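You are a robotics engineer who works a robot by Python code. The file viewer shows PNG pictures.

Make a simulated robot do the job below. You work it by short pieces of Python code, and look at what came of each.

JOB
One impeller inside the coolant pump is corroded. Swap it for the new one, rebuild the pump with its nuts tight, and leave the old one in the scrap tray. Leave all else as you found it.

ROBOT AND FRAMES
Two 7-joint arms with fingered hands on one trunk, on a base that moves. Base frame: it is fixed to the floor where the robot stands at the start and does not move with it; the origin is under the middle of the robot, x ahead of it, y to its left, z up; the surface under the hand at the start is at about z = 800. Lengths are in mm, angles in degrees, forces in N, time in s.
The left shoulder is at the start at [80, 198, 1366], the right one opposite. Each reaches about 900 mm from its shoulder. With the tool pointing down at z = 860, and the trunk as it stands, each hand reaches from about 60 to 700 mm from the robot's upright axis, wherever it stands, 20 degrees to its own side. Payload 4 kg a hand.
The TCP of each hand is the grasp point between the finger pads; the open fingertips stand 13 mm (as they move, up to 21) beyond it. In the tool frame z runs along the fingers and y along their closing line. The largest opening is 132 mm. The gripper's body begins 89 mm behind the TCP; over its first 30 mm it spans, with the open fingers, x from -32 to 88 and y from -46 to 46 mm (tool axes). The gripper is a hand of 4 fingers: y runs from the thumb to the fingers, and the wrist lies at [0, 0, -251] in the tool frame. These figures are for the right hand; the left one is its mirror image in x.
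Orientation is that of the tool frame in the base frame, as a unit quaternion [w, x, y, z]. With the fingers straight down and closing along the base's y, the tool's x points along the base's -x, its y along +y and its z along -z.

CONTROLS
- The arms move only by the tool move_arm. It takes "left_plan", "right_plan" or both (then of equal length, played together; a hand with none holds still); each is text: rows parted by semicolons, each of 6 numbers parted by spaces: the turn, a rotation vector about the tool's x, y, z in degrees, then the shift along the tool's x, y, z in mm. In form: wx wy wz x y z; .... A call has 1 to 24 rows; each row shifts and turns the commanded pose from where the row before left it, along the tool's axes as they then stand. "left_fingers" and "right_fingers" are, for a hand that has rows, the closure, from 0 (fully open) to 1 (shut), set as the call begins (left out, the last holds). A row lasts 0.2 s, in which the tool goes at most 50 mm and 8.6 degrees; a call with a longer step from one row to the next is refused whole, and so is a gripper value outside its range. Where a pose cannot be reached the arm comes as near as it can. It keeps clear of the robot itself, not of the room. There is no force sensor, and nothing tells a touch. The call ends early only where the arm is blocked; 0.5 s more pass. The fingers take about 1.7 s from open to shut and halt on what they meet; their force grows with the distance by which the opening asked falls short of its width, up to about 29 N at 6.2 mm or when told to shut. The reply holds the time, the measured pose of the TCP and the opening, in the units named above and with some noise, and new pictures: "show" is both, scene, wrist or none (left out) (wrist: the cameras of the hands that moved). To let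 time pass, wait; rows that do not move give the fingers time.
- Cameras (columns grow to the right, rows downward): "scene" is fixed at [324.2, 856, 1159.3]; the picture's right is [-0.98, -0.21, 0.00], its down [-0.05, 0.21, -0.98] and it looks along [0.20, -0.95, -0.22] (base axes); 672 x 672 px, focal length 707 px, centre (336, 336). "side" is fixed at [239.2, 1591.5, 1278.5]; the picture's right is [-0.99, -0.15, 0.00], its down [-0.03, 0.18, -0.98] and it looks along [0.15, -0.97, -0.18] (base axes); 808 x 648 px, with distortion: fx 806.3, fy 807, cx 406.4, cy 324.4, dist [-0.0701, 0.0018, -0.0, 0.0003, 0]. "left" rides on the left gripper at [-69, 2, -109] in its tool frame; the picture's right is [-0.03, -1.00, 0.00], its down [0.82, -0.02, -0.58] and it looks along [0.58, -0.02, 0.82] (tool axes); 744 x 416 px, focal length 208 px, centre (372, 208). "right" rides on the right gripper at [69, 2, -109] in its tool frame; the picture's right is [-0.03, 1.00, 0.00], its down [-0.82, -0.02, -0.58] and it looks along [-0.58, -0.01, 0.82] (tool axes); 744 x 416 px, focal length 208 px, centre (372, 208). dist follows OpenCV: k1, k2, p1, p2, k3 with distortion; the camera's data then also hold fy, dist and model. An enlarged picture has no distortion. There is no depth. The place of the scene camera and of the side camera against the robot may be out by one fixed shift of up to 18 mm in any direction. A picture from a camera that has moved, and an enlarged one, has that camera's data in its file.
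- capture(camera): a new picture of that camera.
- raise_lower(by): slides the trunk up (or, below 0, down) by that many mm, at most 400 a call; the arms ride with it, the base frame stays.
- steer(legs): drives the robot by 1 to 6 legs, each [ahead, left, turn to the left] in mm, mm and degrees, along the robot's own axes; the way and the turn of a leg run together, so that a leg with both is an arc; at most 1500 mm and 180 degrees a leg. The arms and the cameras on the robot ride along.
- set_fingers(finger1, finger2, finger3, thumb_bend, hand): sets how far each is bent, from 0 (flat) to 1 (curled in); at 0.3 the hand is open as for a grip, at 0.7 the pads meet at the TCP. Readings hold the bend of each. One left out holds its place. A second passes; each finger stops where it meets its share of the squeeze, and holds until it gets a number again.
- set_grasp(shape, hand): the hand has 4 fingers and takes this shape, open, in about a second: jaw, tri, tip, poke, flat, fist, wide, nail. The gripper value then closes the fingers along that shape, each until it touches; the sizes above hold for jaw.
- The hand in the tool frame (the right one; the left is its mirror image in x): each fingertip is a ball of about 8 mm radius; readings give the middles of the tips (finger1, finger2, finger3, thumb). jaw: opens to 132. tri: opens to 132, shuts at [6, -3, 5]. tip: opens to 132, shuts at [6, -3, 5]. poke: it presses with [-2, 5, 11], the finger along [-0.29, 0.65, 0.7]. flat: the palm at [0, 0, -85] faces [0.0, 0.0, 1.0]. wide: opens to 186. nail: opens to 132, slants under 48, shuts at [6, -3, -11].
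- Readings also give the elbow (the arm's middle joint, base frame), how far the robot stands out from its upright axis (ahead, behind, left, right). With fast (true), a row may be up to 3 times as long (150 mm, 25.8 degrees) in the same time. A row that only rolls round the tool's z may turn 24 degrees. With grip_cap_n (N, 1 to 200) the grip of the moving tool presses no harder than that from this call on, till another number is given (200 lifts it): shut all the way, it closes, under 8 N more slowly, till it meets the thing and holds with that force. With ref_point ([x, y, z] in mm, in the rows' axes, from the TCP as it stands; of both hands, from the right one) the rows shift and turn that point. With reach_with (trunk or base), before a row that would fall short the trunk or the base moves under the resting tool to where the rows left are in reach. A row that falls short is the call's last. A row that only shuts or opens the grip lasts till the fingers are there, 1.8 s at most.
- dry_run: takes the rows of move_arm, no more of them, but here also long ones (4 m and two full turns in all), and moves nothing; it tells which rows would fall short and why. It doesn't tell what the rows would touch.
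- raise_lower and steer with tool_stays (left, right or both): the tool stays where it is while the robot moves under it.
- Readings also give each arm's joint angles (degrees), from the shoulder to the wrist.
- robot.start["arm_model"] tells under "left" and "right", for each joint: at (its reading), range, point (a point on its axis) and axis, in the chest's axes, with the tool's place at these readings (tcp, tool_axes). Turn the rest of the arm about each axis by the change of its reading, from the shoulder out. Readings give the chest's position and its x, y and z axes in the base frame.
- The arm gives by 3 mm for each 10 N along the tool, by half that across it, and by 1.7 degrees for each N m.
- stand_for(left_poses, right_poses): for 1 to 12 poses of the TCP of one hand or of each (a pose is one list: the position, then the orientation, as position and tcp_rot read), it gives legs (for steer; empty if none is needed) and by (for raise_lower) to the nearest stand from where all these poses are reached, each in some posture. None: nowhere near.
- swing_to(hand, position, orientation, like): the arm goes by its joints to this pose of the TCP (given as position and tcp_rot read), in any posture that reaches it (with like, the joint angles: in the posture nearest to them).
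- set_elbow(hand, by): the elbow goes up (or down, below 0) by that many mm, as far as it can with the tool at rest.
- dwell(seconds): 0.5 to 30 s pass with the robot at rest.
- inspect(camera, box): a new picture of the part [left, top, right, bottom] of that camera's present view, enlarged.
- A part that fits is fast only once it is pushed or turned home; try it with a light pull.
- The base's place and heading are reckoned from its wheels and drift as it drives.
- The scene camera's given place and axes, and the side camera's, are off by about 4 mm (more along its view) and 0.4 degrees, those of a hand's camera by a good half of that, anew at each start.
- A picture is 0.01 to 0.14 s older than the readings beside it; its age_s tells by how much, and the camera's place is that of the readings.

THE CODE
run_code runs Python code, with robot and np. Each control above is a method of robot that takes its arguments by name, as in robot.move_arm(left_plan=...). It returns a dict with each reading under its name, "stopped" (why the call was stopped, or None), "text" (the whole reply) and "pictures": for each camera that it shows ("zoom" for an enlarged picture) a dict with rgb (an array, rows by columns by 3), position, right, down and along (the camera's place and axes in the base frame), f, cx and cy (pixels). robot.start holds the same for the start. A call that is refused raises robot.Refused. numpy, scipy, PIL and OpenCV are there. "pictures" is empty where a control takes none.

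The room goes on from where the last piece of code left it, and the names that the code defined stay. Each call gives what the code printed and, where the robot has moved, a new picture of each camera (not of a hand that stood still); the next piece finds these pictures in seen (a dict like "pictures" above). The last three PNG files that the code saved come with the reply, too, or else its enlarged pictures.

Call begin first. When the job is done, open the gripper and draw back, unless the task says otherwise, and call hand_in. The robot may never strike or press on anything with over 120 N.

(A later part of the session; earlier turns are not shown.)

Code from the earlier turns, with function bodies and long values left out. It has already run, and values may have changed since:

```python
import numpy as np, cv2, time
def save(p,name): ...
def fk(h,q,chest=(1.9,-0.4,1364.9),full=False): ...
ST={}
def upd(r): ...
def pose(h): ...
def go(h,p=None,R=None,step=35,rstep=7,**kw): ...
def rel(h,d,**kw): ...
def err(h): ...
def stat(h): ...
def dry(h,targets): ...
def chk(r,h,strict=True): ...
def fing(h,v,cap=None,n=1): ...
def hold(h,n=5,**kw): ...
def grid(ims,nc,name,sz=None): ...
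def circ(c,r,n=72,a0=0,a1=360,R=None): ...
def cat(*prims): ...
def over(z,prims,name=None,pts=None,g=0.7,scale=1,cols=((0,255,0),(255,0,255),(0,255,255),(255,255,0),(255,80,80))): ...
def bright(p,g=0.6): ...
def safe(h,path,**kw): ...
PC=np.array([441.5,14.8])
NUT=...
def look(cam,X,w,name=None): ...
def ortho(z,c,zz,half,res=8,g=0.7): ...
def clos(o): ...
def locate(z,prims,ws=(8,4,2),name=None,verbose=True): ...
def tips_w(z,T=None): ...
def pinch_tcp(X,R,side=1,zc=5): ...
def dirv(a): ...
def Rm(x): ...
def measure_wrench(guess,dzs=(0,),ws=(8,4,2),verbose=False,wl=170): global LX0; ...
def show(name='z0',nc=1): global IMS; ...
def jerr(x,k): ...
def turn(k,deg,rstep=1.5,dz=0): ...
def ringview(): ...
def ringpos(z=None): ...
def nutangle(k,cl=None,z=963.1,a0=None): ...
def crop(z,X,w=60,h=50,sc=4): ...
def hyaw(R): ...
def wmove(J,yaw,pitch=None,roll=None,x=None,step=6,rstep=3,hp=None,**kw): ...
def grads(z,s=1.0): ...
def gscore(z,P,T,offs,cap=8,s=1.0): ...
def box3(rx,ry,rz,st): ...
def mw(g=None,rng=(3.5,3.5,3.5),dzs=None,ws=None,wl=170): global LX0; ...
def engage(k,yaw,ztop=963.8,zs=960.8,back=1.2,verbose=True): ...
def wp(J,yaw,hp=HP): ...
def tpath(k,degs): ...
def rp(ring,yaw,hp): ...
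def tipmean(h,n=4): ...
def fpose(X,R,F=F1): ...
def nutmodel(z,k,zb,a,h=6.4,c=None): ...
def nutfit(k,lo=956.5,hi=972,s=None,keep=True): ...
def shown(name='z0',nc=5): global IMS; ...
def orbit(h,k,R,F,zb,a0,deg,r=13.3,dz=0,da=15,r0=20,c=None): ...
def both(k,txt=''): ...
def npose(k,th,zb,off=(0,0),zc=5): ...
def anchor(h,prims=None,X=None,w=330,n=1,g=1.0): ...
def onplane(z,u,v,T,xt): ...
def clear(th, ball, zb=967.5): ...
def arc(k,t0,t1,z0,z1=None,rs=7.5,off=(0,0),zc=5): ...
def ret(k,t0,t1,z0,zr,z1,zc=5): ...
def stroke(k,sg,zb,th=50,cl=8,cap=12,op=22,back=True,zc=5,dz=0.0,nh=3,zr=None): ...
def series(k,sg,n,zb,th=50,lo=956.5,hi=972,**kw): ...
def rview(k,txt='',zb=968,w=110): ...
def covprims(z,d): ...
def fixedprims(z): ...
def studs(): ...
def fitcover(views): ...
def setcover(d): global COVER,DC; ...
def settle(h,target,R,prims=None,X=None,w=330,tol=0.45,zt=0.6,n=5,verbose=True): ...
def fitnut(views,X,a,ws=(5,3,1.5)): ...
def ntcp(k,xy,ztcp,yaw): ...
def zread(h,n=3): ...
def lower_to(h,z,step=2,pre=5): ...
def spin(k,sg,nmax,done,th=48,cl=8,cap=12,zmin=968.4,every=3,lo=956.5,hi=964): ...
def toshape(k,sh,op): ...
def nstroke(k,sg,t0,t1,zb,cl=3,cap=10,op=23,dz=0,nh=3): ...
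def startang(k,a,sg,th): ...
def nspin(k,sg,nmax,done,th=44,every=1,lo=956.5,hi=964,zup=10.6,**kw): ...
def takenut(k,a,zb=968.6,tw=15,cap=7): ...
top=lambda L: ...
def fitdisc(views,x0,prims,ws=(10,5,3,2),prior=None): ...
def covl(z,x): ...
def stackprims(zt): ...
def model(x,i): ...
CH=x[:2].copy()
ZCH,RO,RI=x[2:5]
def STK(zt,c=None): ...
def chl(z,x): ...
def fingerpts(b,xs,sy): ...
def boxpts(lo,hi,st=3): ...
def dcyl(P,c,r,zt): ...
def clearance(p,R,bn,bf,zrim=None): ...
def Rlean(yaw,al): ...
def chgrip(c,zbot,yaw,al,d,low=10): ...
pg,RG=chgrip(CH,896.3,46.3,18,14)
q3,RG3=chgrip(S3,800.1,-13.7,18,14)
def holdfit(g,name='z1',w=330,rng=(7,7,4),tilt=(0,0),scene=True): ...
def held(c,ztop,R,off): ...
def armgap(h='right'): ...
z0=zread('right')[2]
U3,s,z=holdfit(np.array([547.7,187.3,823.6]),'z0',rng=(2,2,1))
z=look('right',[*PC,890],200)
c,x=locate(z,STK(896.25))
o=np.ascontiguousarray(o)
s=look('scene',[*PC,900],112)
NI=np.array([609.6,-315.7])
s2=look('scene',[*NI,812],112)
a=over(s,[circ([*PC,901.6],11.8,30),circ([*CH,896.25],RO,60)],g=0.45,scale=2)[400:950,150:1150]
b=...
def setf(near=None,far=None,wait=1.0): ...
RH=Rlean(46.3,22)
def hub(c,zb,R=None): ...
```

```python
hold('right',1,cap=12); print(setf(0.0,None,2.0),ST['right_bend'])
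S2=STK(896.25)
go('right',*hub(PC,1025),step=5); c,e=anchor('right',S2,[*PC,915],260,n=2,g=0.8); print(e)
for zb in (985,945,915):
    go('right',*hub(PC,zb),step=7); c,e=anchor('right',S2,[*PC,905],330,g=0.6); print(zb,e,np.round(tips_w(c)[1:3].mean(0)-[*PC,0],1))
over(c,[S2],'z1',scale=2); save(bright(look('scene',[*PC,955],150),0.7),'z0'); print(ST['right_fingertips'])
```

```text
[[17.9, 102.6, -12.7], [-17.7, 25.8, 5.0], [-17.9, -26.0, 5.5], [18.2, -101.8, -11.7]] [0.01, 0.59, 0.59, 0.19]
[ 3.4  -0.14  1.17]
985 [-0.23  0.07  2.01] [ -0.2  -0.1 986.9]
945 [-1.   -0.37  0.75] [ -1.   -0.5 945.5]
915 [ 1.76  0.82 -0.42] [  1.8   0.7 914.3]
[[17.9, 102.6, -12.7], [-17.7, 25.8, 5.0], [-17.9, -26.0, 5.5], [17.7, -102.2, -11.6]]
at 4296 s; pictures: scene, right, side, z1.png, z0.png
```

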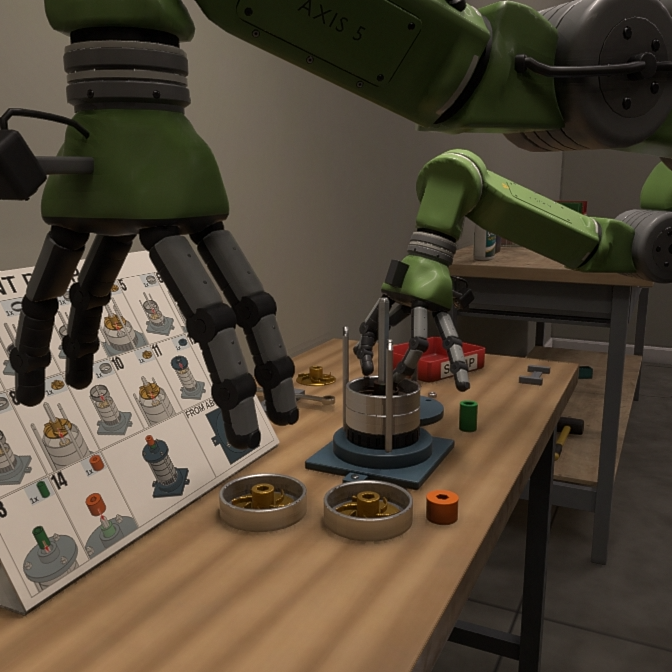

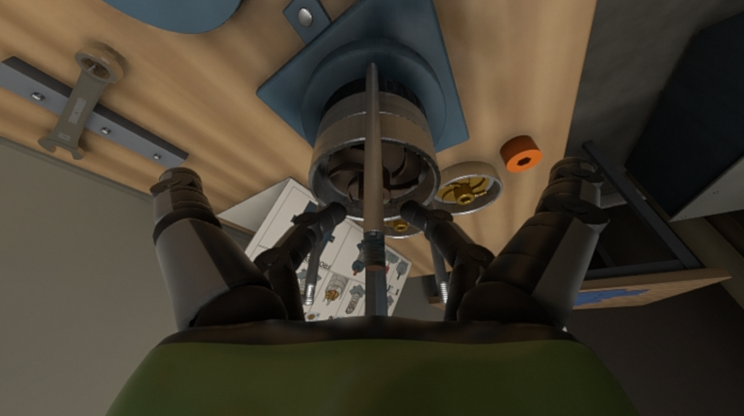

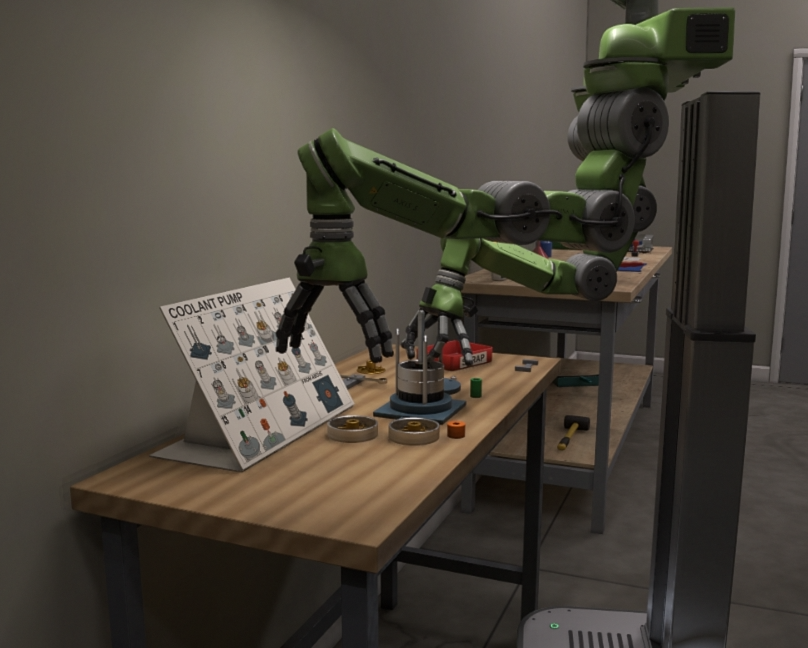

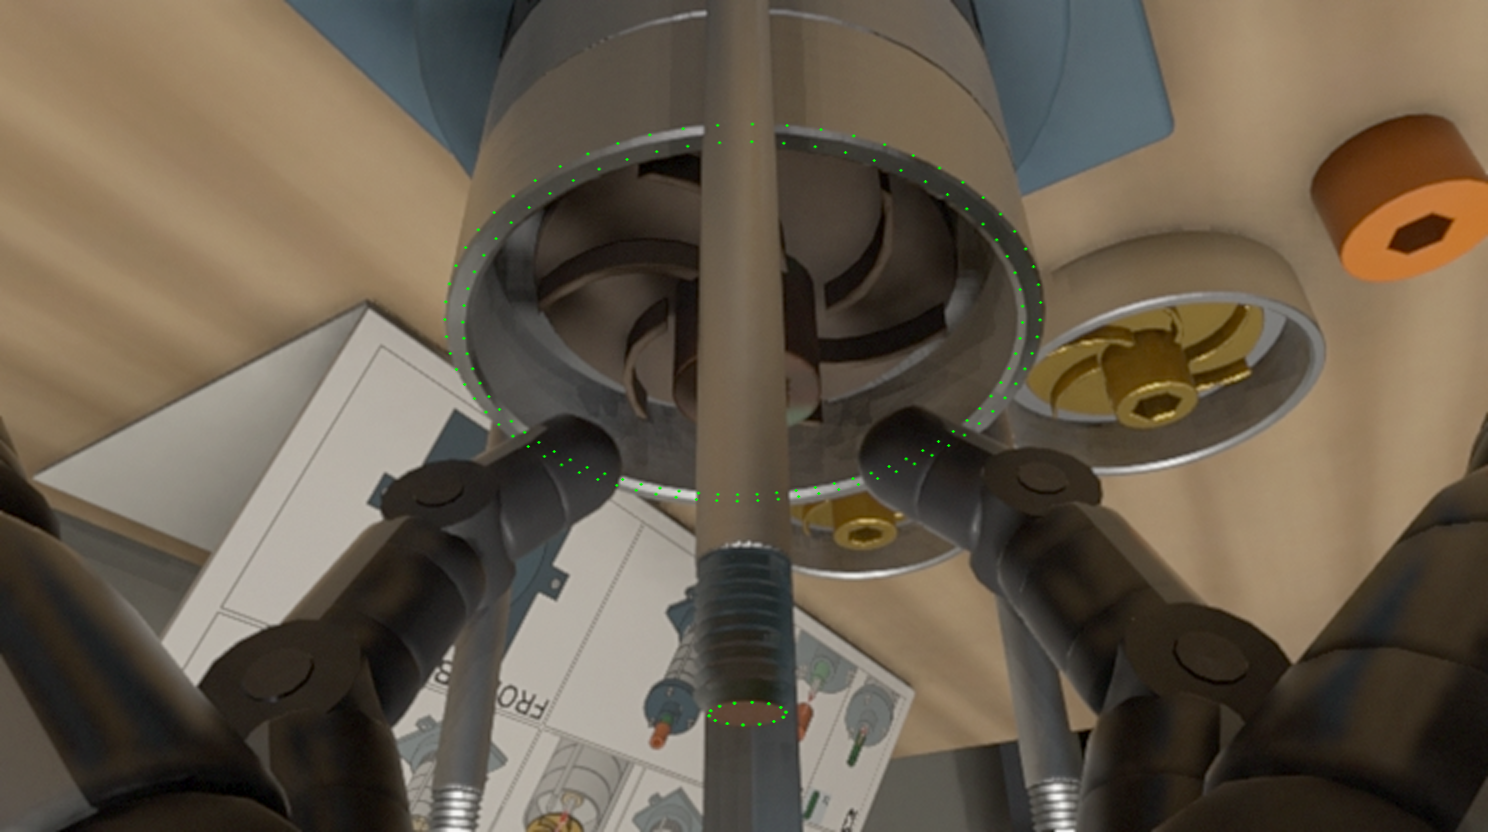

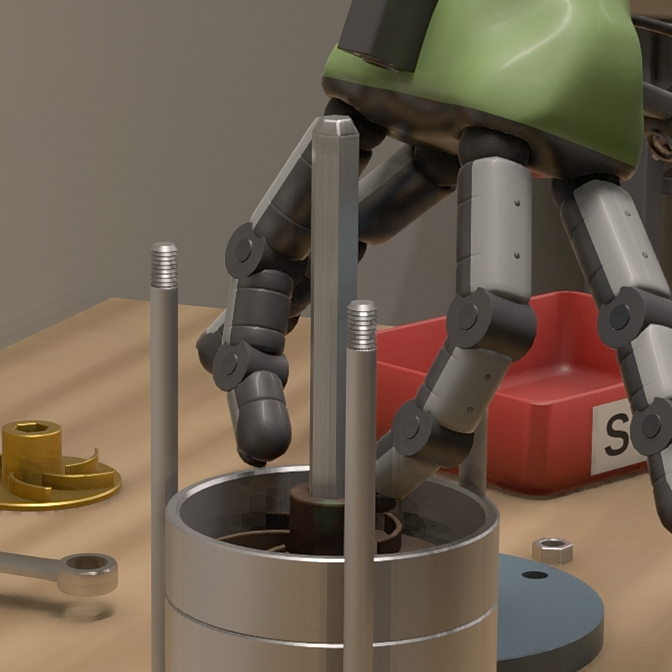

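```python
go('right',*hub(PC,904),step=3); c,e=anchor('right',S2,[*PC,905],330,g=0.6); print(e)
go('right',*hub(PC,897.6),step=1.5); c=settle('right',*hub(PC,897.6),S2,[*PC,905],330,tol=0.6,zt=0.7,n=3); print(np.round(tips_w(c)[1:3]-[*PC,0],1))
IM=[bright(look('scene',[*PC,950],150),0.6)]
if abs(c['T'][0][2]-hub(PC,897.6)[0][2])<1.5:
    print(setf(None,0.7,1.0),ST['right_bend']); IM.append(bright(look('scene',[*PC,950],150),0.6))
    z=look('right',[*PC,900],250); save(bright(z,0.5),'z1')
grid(IM,2,'z0')
```

```text
[-0.31  1.07 -0.99]
  e [ 0.29  0.23 -1.27]  e [-0.12 -0.32  0.22]
[[-18.2  17.8 897.8]
 [ 18.7 -18.2 897.3]]
[[17.9, 102.6, -12.7], [-18.2, 19.6, 7.6], [-18.3, -17.1, 8.1], [18.1, -101.1, -11.8]] [0.01, 0.63, 0.63, 0.21]
at 4301 s; pictures: scene, right, side, z1.png, z0.png
```

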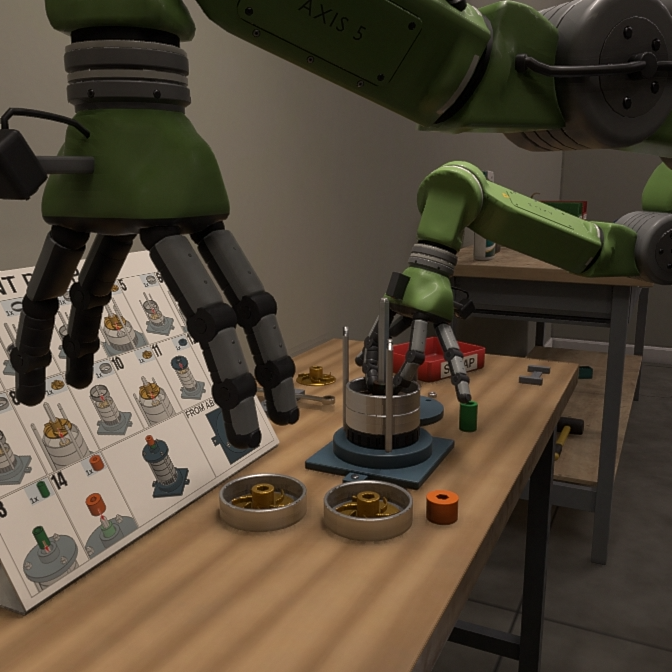

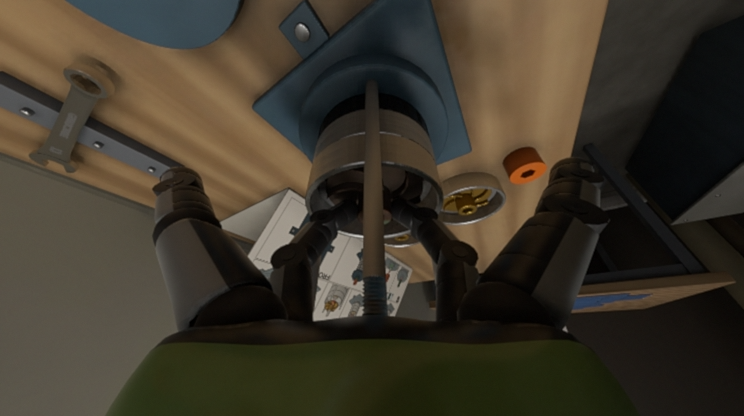

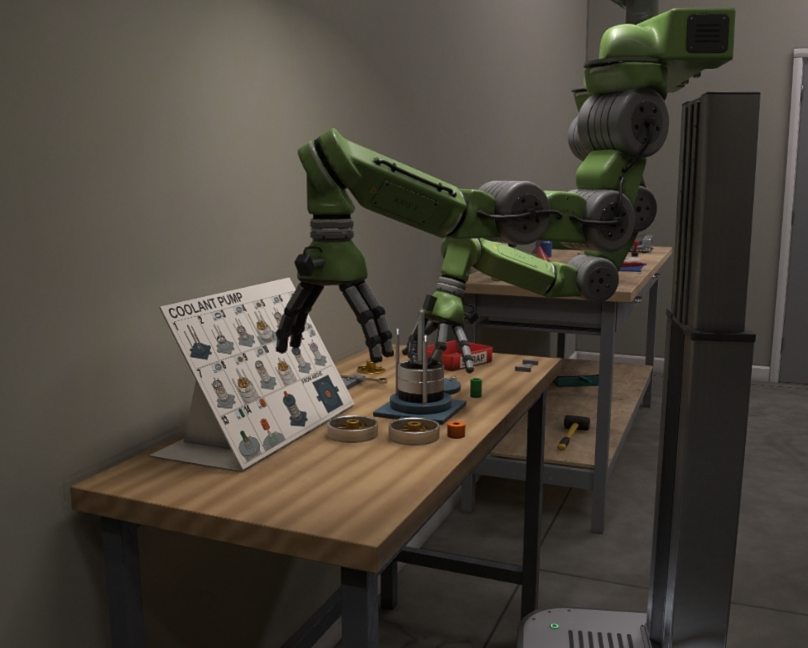

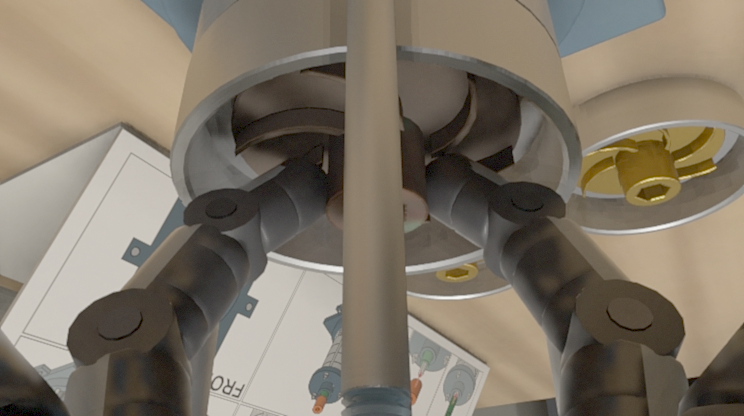

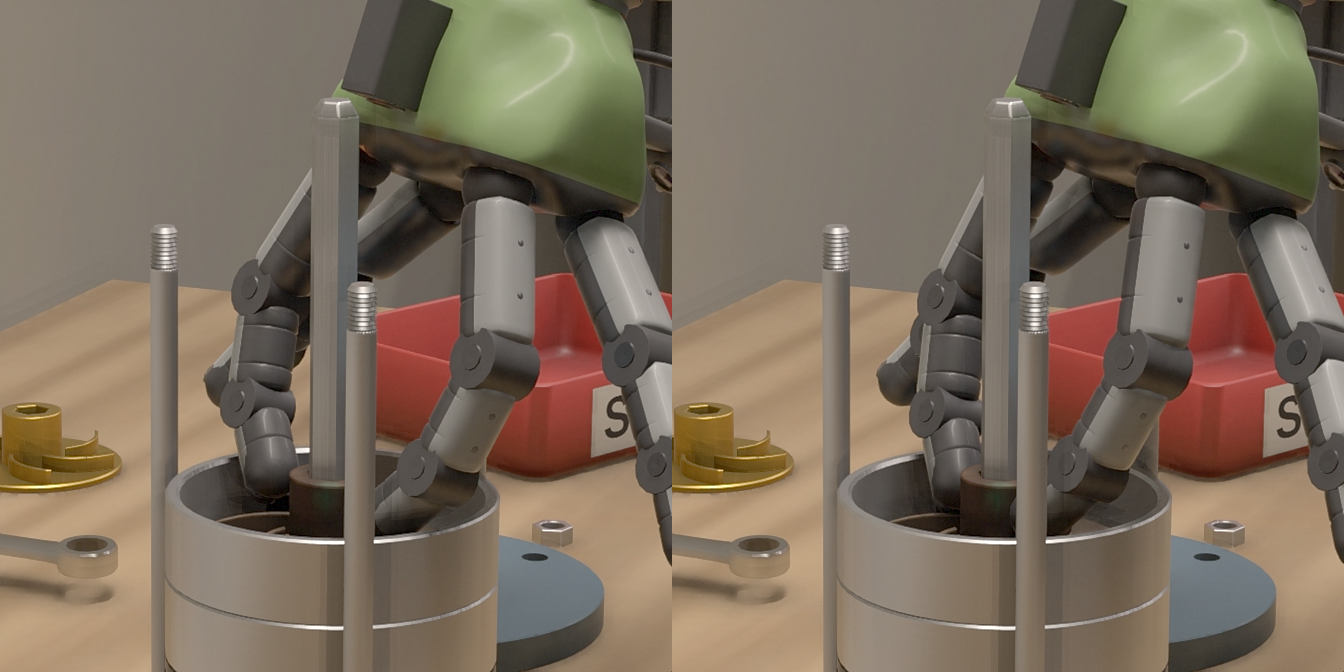

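```python
IM=[]
for dz in (8,14,25):
    rel('right',[0,0,dz],step=2); e=err('right'); print(np.round(pose('right')[0],1),e,ST['right_fingertips'][1:3])
    IM.append(cv2.resize(bright(look('scene',[*PC,935],130),0.55),(600,600)))
    if e[0][2]<-5: print('lag'); break
grid(IM,3,'z0')
```

```text
[429.8   0.7 902.4] (array([ 1.18, -0.52, -1.2 ]), array([-0.61,  0.56, -0.06])) [[-18.2, 19.6, 7.6], [-18.3, -17.1, 8.1]]
[430.9   1.3 916.1] (array([ 2.28,  0.08, -1.5 ]), array([-0.61,  0.56, -0.06])) [[-18.2, 14.2, 9.3], [-17.9, -10.8, 7.2]]
[429.4  -0.2 942.6] (array([ 0.78, -1.42, -0.  ]), array([-0.67,  0.66,  0.05])) [[-17.7, 12.7, 8.4], [-18.3, -12.2, 7.0]]
at 4307 s; pictures: scene, right, side, z0.png
```

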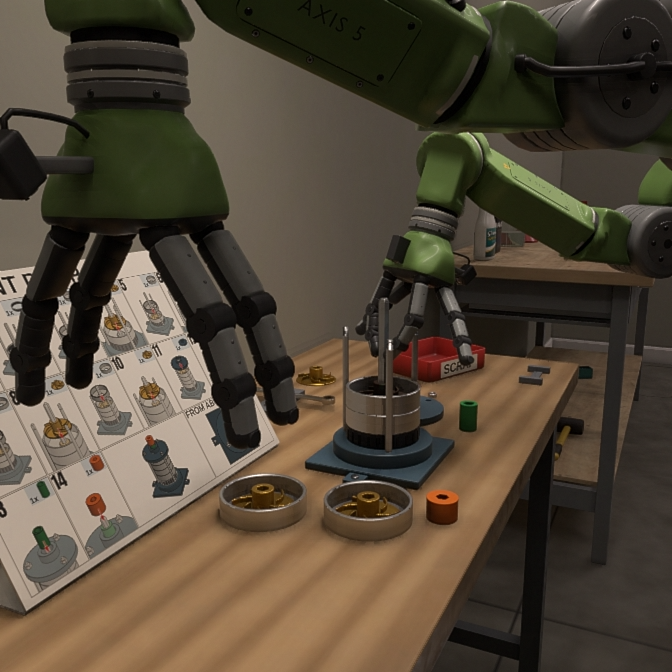

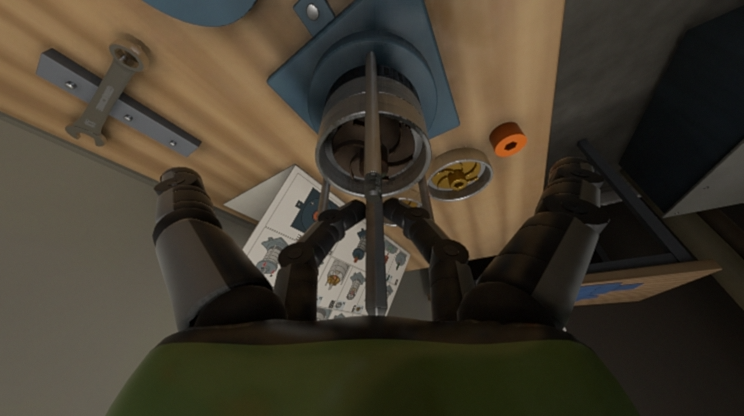

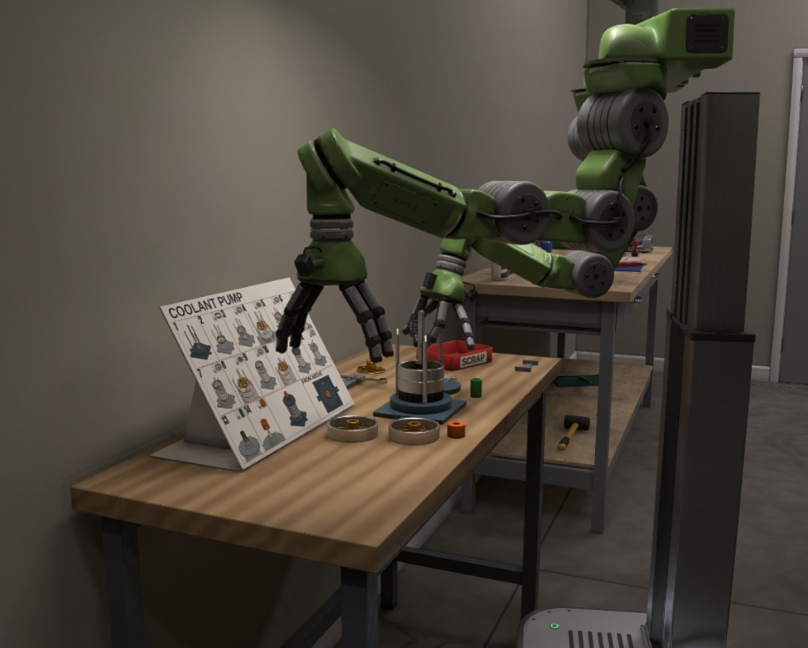

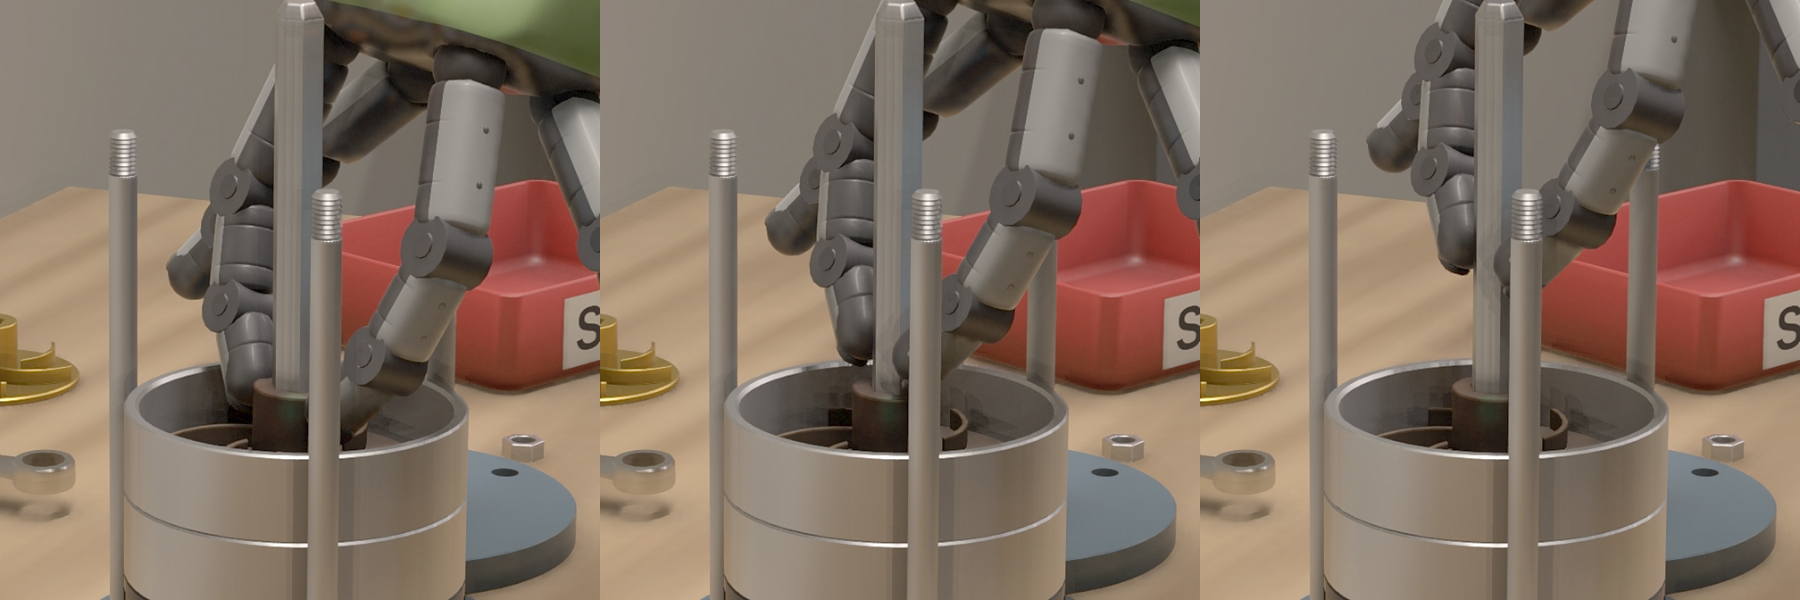

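```python
print(setf(None,0.595,1.5)[1:3]); hold('right',1,cap=200)
c,e=anchor('right',S2,[*PC,905],330,g=0.6); print(e)
go('right',*hub(PC,905),step=5); c,e=anchor('right',S2,[*PC,905],330,g=0.6); print(e)
go('right',*hub(PC,897.6),step=1.5); c=settle('right',*hub(PC,897.6),S2,[*PC,905],330,tol=0.5,zt=0.7,n=4); print(np.round(tips_w(c)[1:3]-[*PC,0],1))
p0=zread('right',2)
print(setf(None,0.75,1.5)[1:3],ST['right_bend'],zread('right',2)-p0)
IM=[cv2.resize(bright(look('scene',[*PC,915],112),0.55),(600,600))]
for dz in (3,3):
    rel('right',[0,0,dz],step=1); print(np.round(zread('right',2)-p0,1),ST['right_fingertips'][1:3])
    IM.append(cv2.resize(bright(look('scene',[*PC,915],112),0.55),(600,600)))
grid(IM,3,'z0')
```

```text
[[-17.6, 25.5, 4.3], [-17.8, -26.1, 4.7]]
[-1.18 -2.49  1.98]
[0.02 1.54 0.17]
  e [-0.46 -0.83 -0.02]  e [ 0.02  0.3  -0.17]
[[-18.7  17.5 897.9]
 [ 18.7 -18.  897.4]]
[[-18.3, 16.0, 5.0], [-18.4, -17.0, 4.6]] [0.01, 0.65, 0.65, 0.24] [ 0.1 -0.1  0.1]
[ 1.1 -0.3  0.8] [[-18.3, 16.0, 5.0], [-18.4, -17.0, 4.6]]
[-0.2 -1.1  3.4] [[-18.3, 16.0, 5.0], [-18.4, -17.0, 4.6]]
at 4323 s; pictures: scene, right, side, z0.png
```

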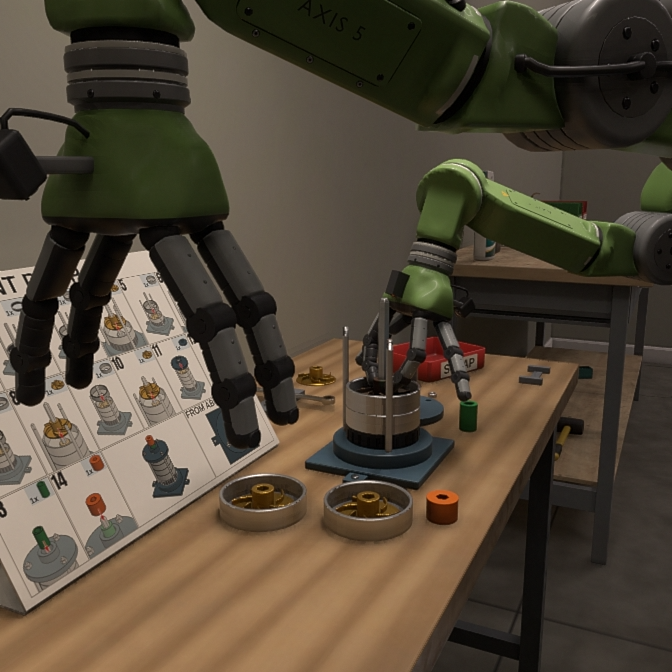

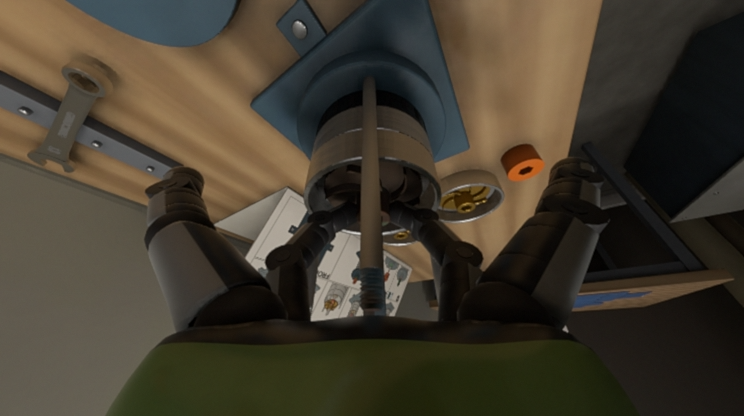

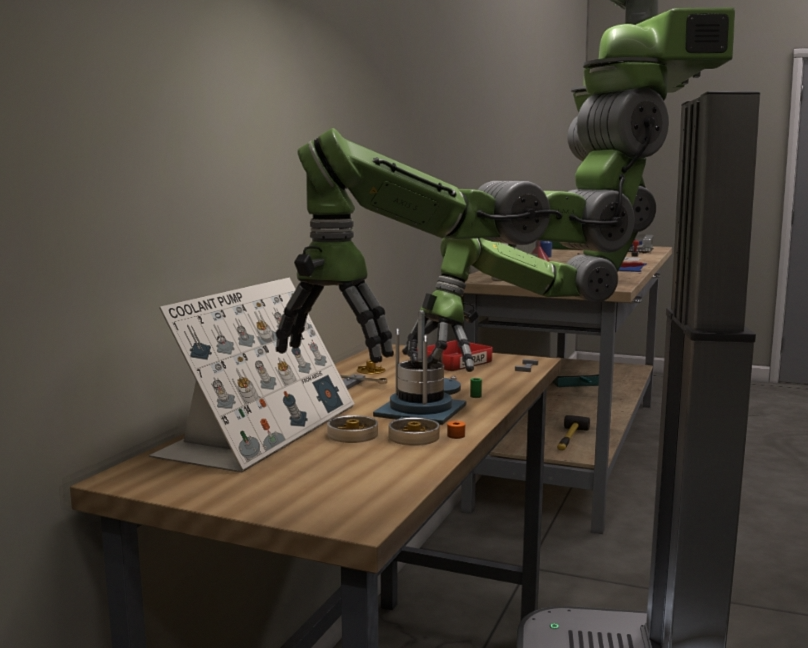

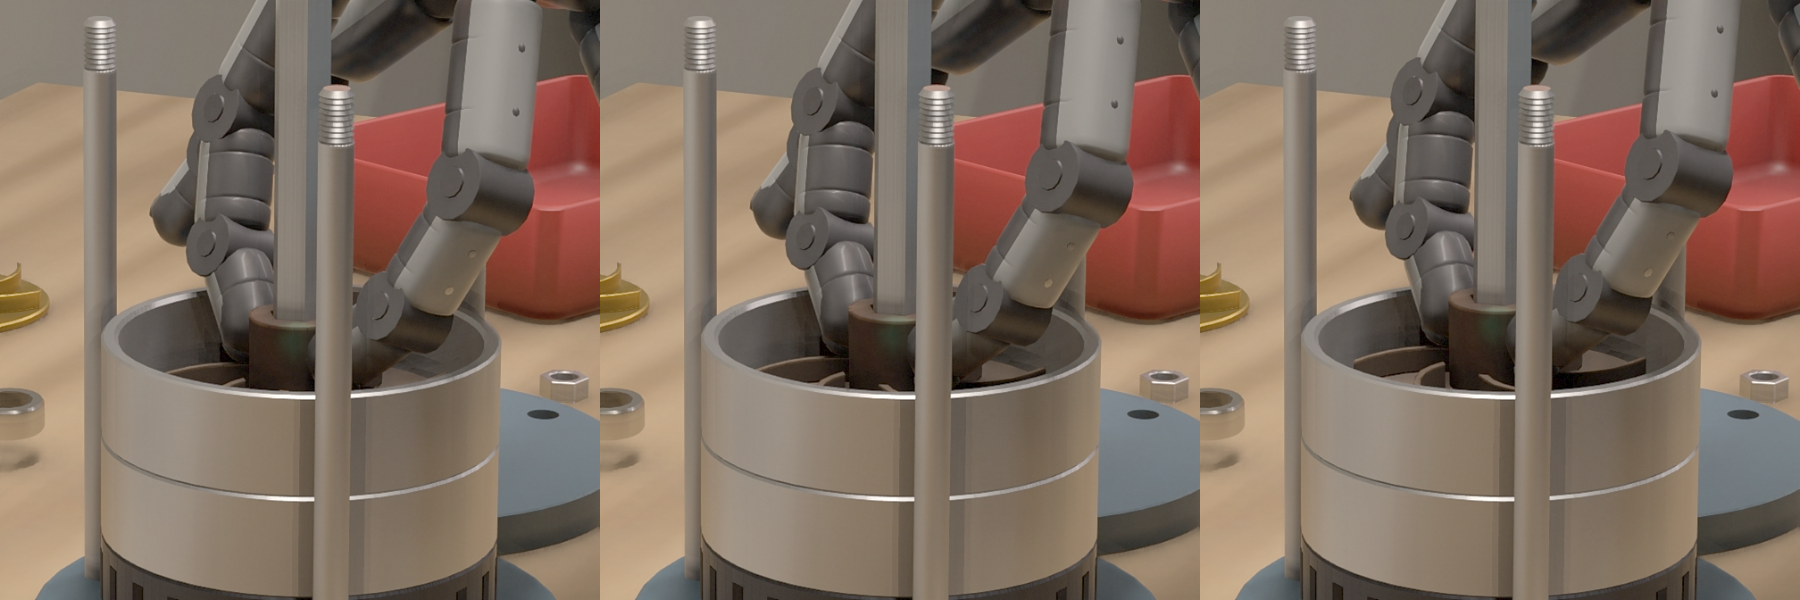

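```python
IM=[]
def hubtop(zg,rng=6,c=None,s=None):
    c=PC if c is None else c
    s=s or look('scene',[*c,zg],112); v=s['position'][:2]-c; a=np.degrees(np.arctan2(v[1],v[0]))
    P,T=cat(circ([*c,zg],11.7,24,a-85,a+85),circ([*c,zg],11.7,6,a+95,a+135),circ([*c,zg],11.7,6,a-135,a-95))
    dz=np.arange(-rng,rng,0.2); sc_=gscore(s,P,T,np.c_[0*dz,0*dz,dz],cap=5); return round(zg+dz[sc_.argmax()],1),round(float(sc_.max()),2),s
zc_=903.6
for dz in (8,12,16,20,20):
    rel('right',[0,0,dz],step=2); zc_+=dz
    c,e=anchor('right',S2,[*PC,905],330,g=0); b=tips_w(c)[1:3].mean(0)
    h_,sc_,s=hubtop(b[2]+4); print('ball',np.round(b-[*PC,0],1),'lag',round(e[2],1),'hub top - ball',round(h_-b[2],1),sc_,ST['right_fingertips'][1:3])
    IM.append(cv2.resize(bright(s,0.55),(500,500)))
    if e[2]<-6 or ST['right_fingertips'][1][1]-ST['right_fingertips'][2][1]<29: print('stop'); break
grid(IM,3,'z0')
```

```text
ball [  0.6   0.  909.9] lag -1.8 hub top - ball 4.8 0.52 [[-18.3, 16.0, 5.0], [-18.4, -17.0, 4.6]]
ball [  0.5   0.5 920.8] lag -2.8 hub top - ball 4.6 0.52 [[-18.3, 16.0, 5.0], [-18.4, -17.0, 4.6]]
ball [  0.4   0.  938.3] lag -1.4 hub top - ball 4.6 0.59 [[-18.3, 16.0, 5.0], [-18.4, -17.0, 4.6]]
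ball [ -0.6  -1.1 959.3] lag 0.1 hub top - ball 4.4 0.65 [[-18.3, 16.0, 5.0], [-18.1, -16.4, 5.2]]
ball [ -0.8  -0.9 978.9] lag -0.5 hub top - ball 3.8 0.62 [[-18.3, 16.0, 5.0], [-18.1, -16.4, 5.2]]
at 4332 s; pictures: scene, right, side, z0.png
```

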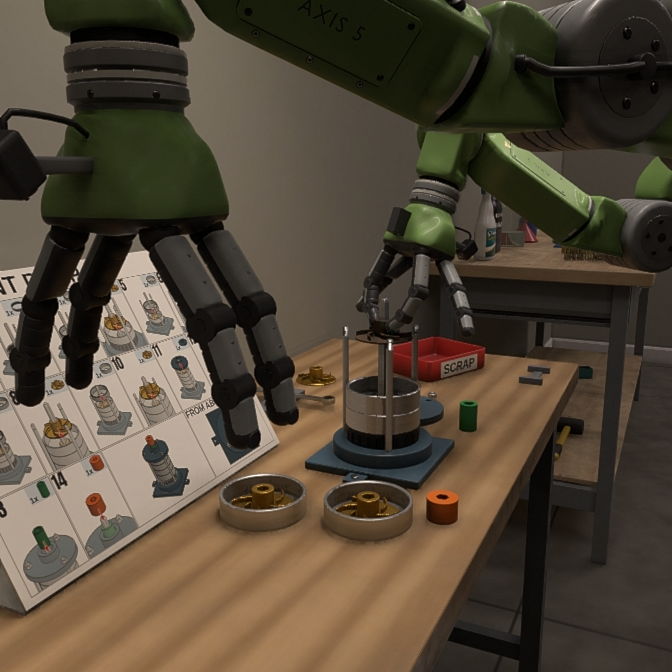

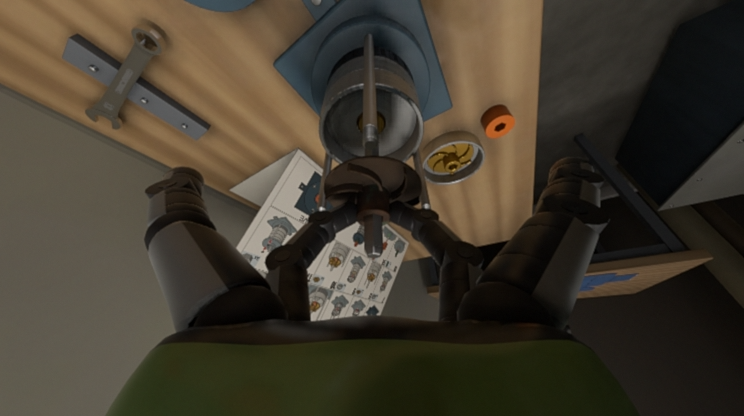

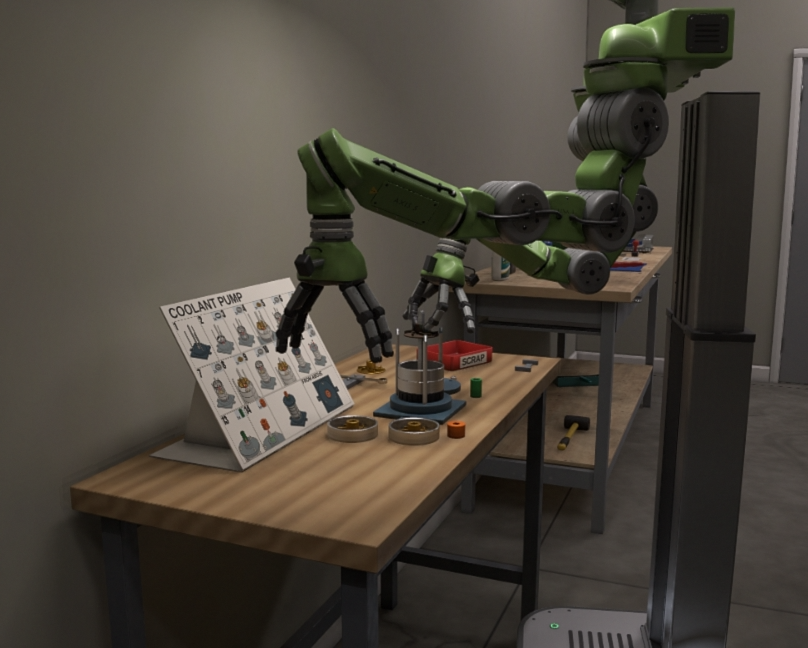

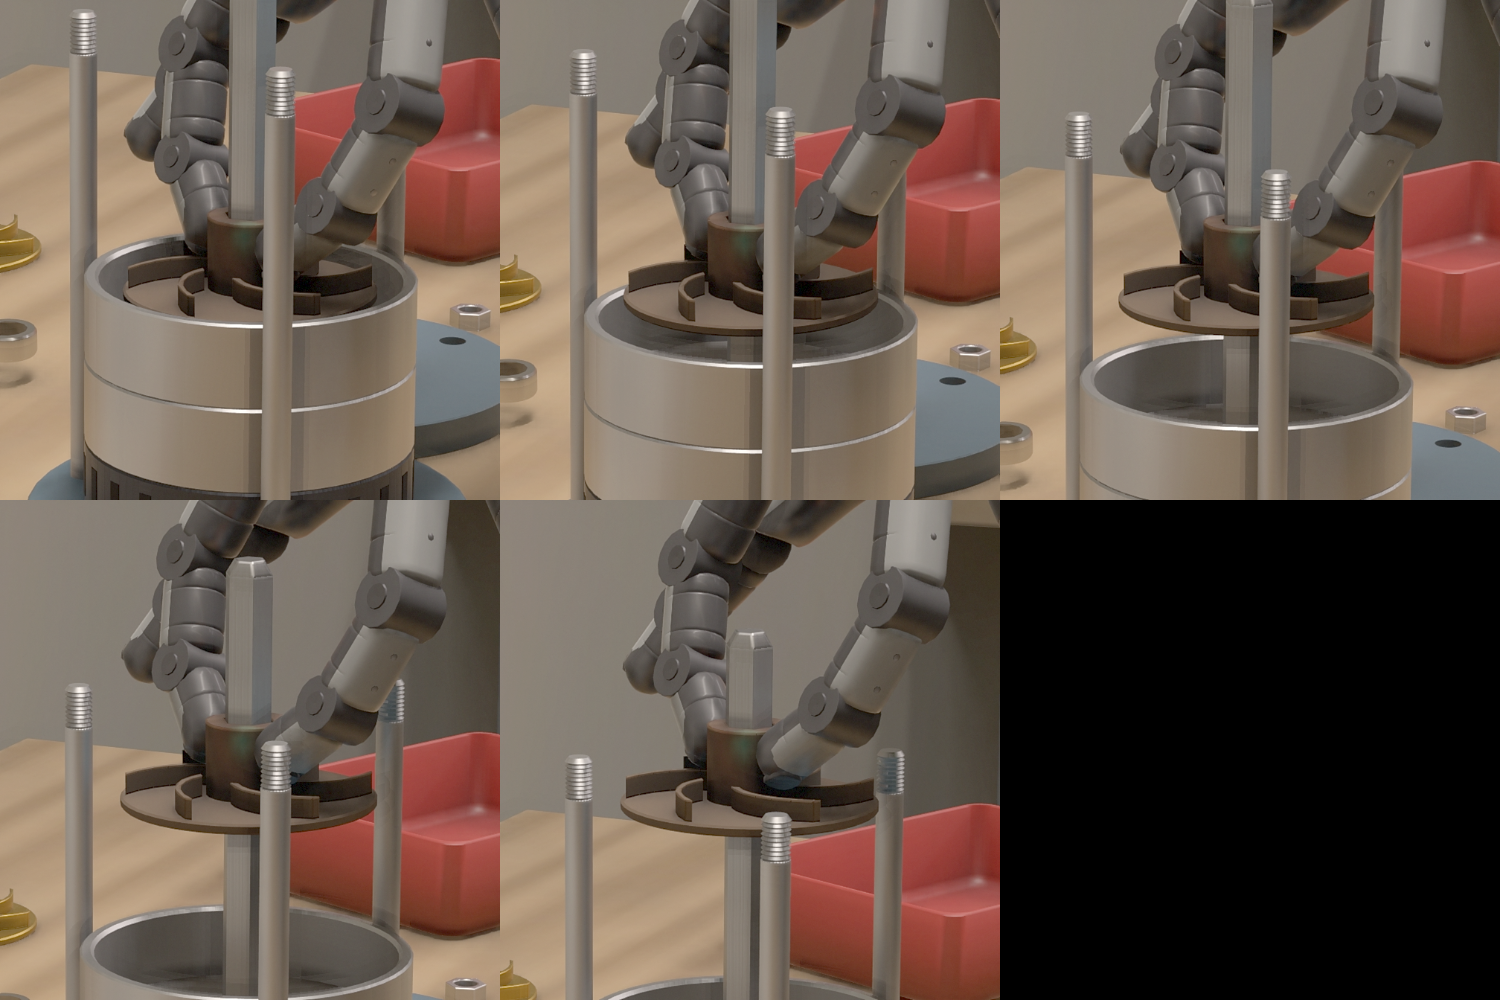

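```python
rel('right',[0,0,22],step=2); rel('right',[0,0,40],step=3); print(ST['right_fingertips'][1:3])
z=look('right',[*PC,880],150); save(bright(z,0.6),'z2')
RT=Rlean(20,22)
safe('right',[hub((445,-120),1040,Rlean(35,22)),hub((440,-330),1000,RT)],step=14,rstep=3); hold('right',2); stat('right')
z=look('right',[405,-440,820],400); s=look('scene',[405,-440,820],130)
save(z,'z1'); save(bright(s,0.7),'z0')
```

```text
[[-18.3, 16.0, 5.0], [-18.1, -16.4, 5.2]]
right pos [ 421.1 -339.   997.7] err [-1.46 -2.65 -0.19] [-0.03  0.93 -0.14] open 189.2 q [34.4, -30.5, 61.3, 92.1, 143.6, 140.9, -10.6] chest 1366.9 t 4344.0
at 4344 s; pictures: scene, right, side, z2.png, z1.png, z0.png
```

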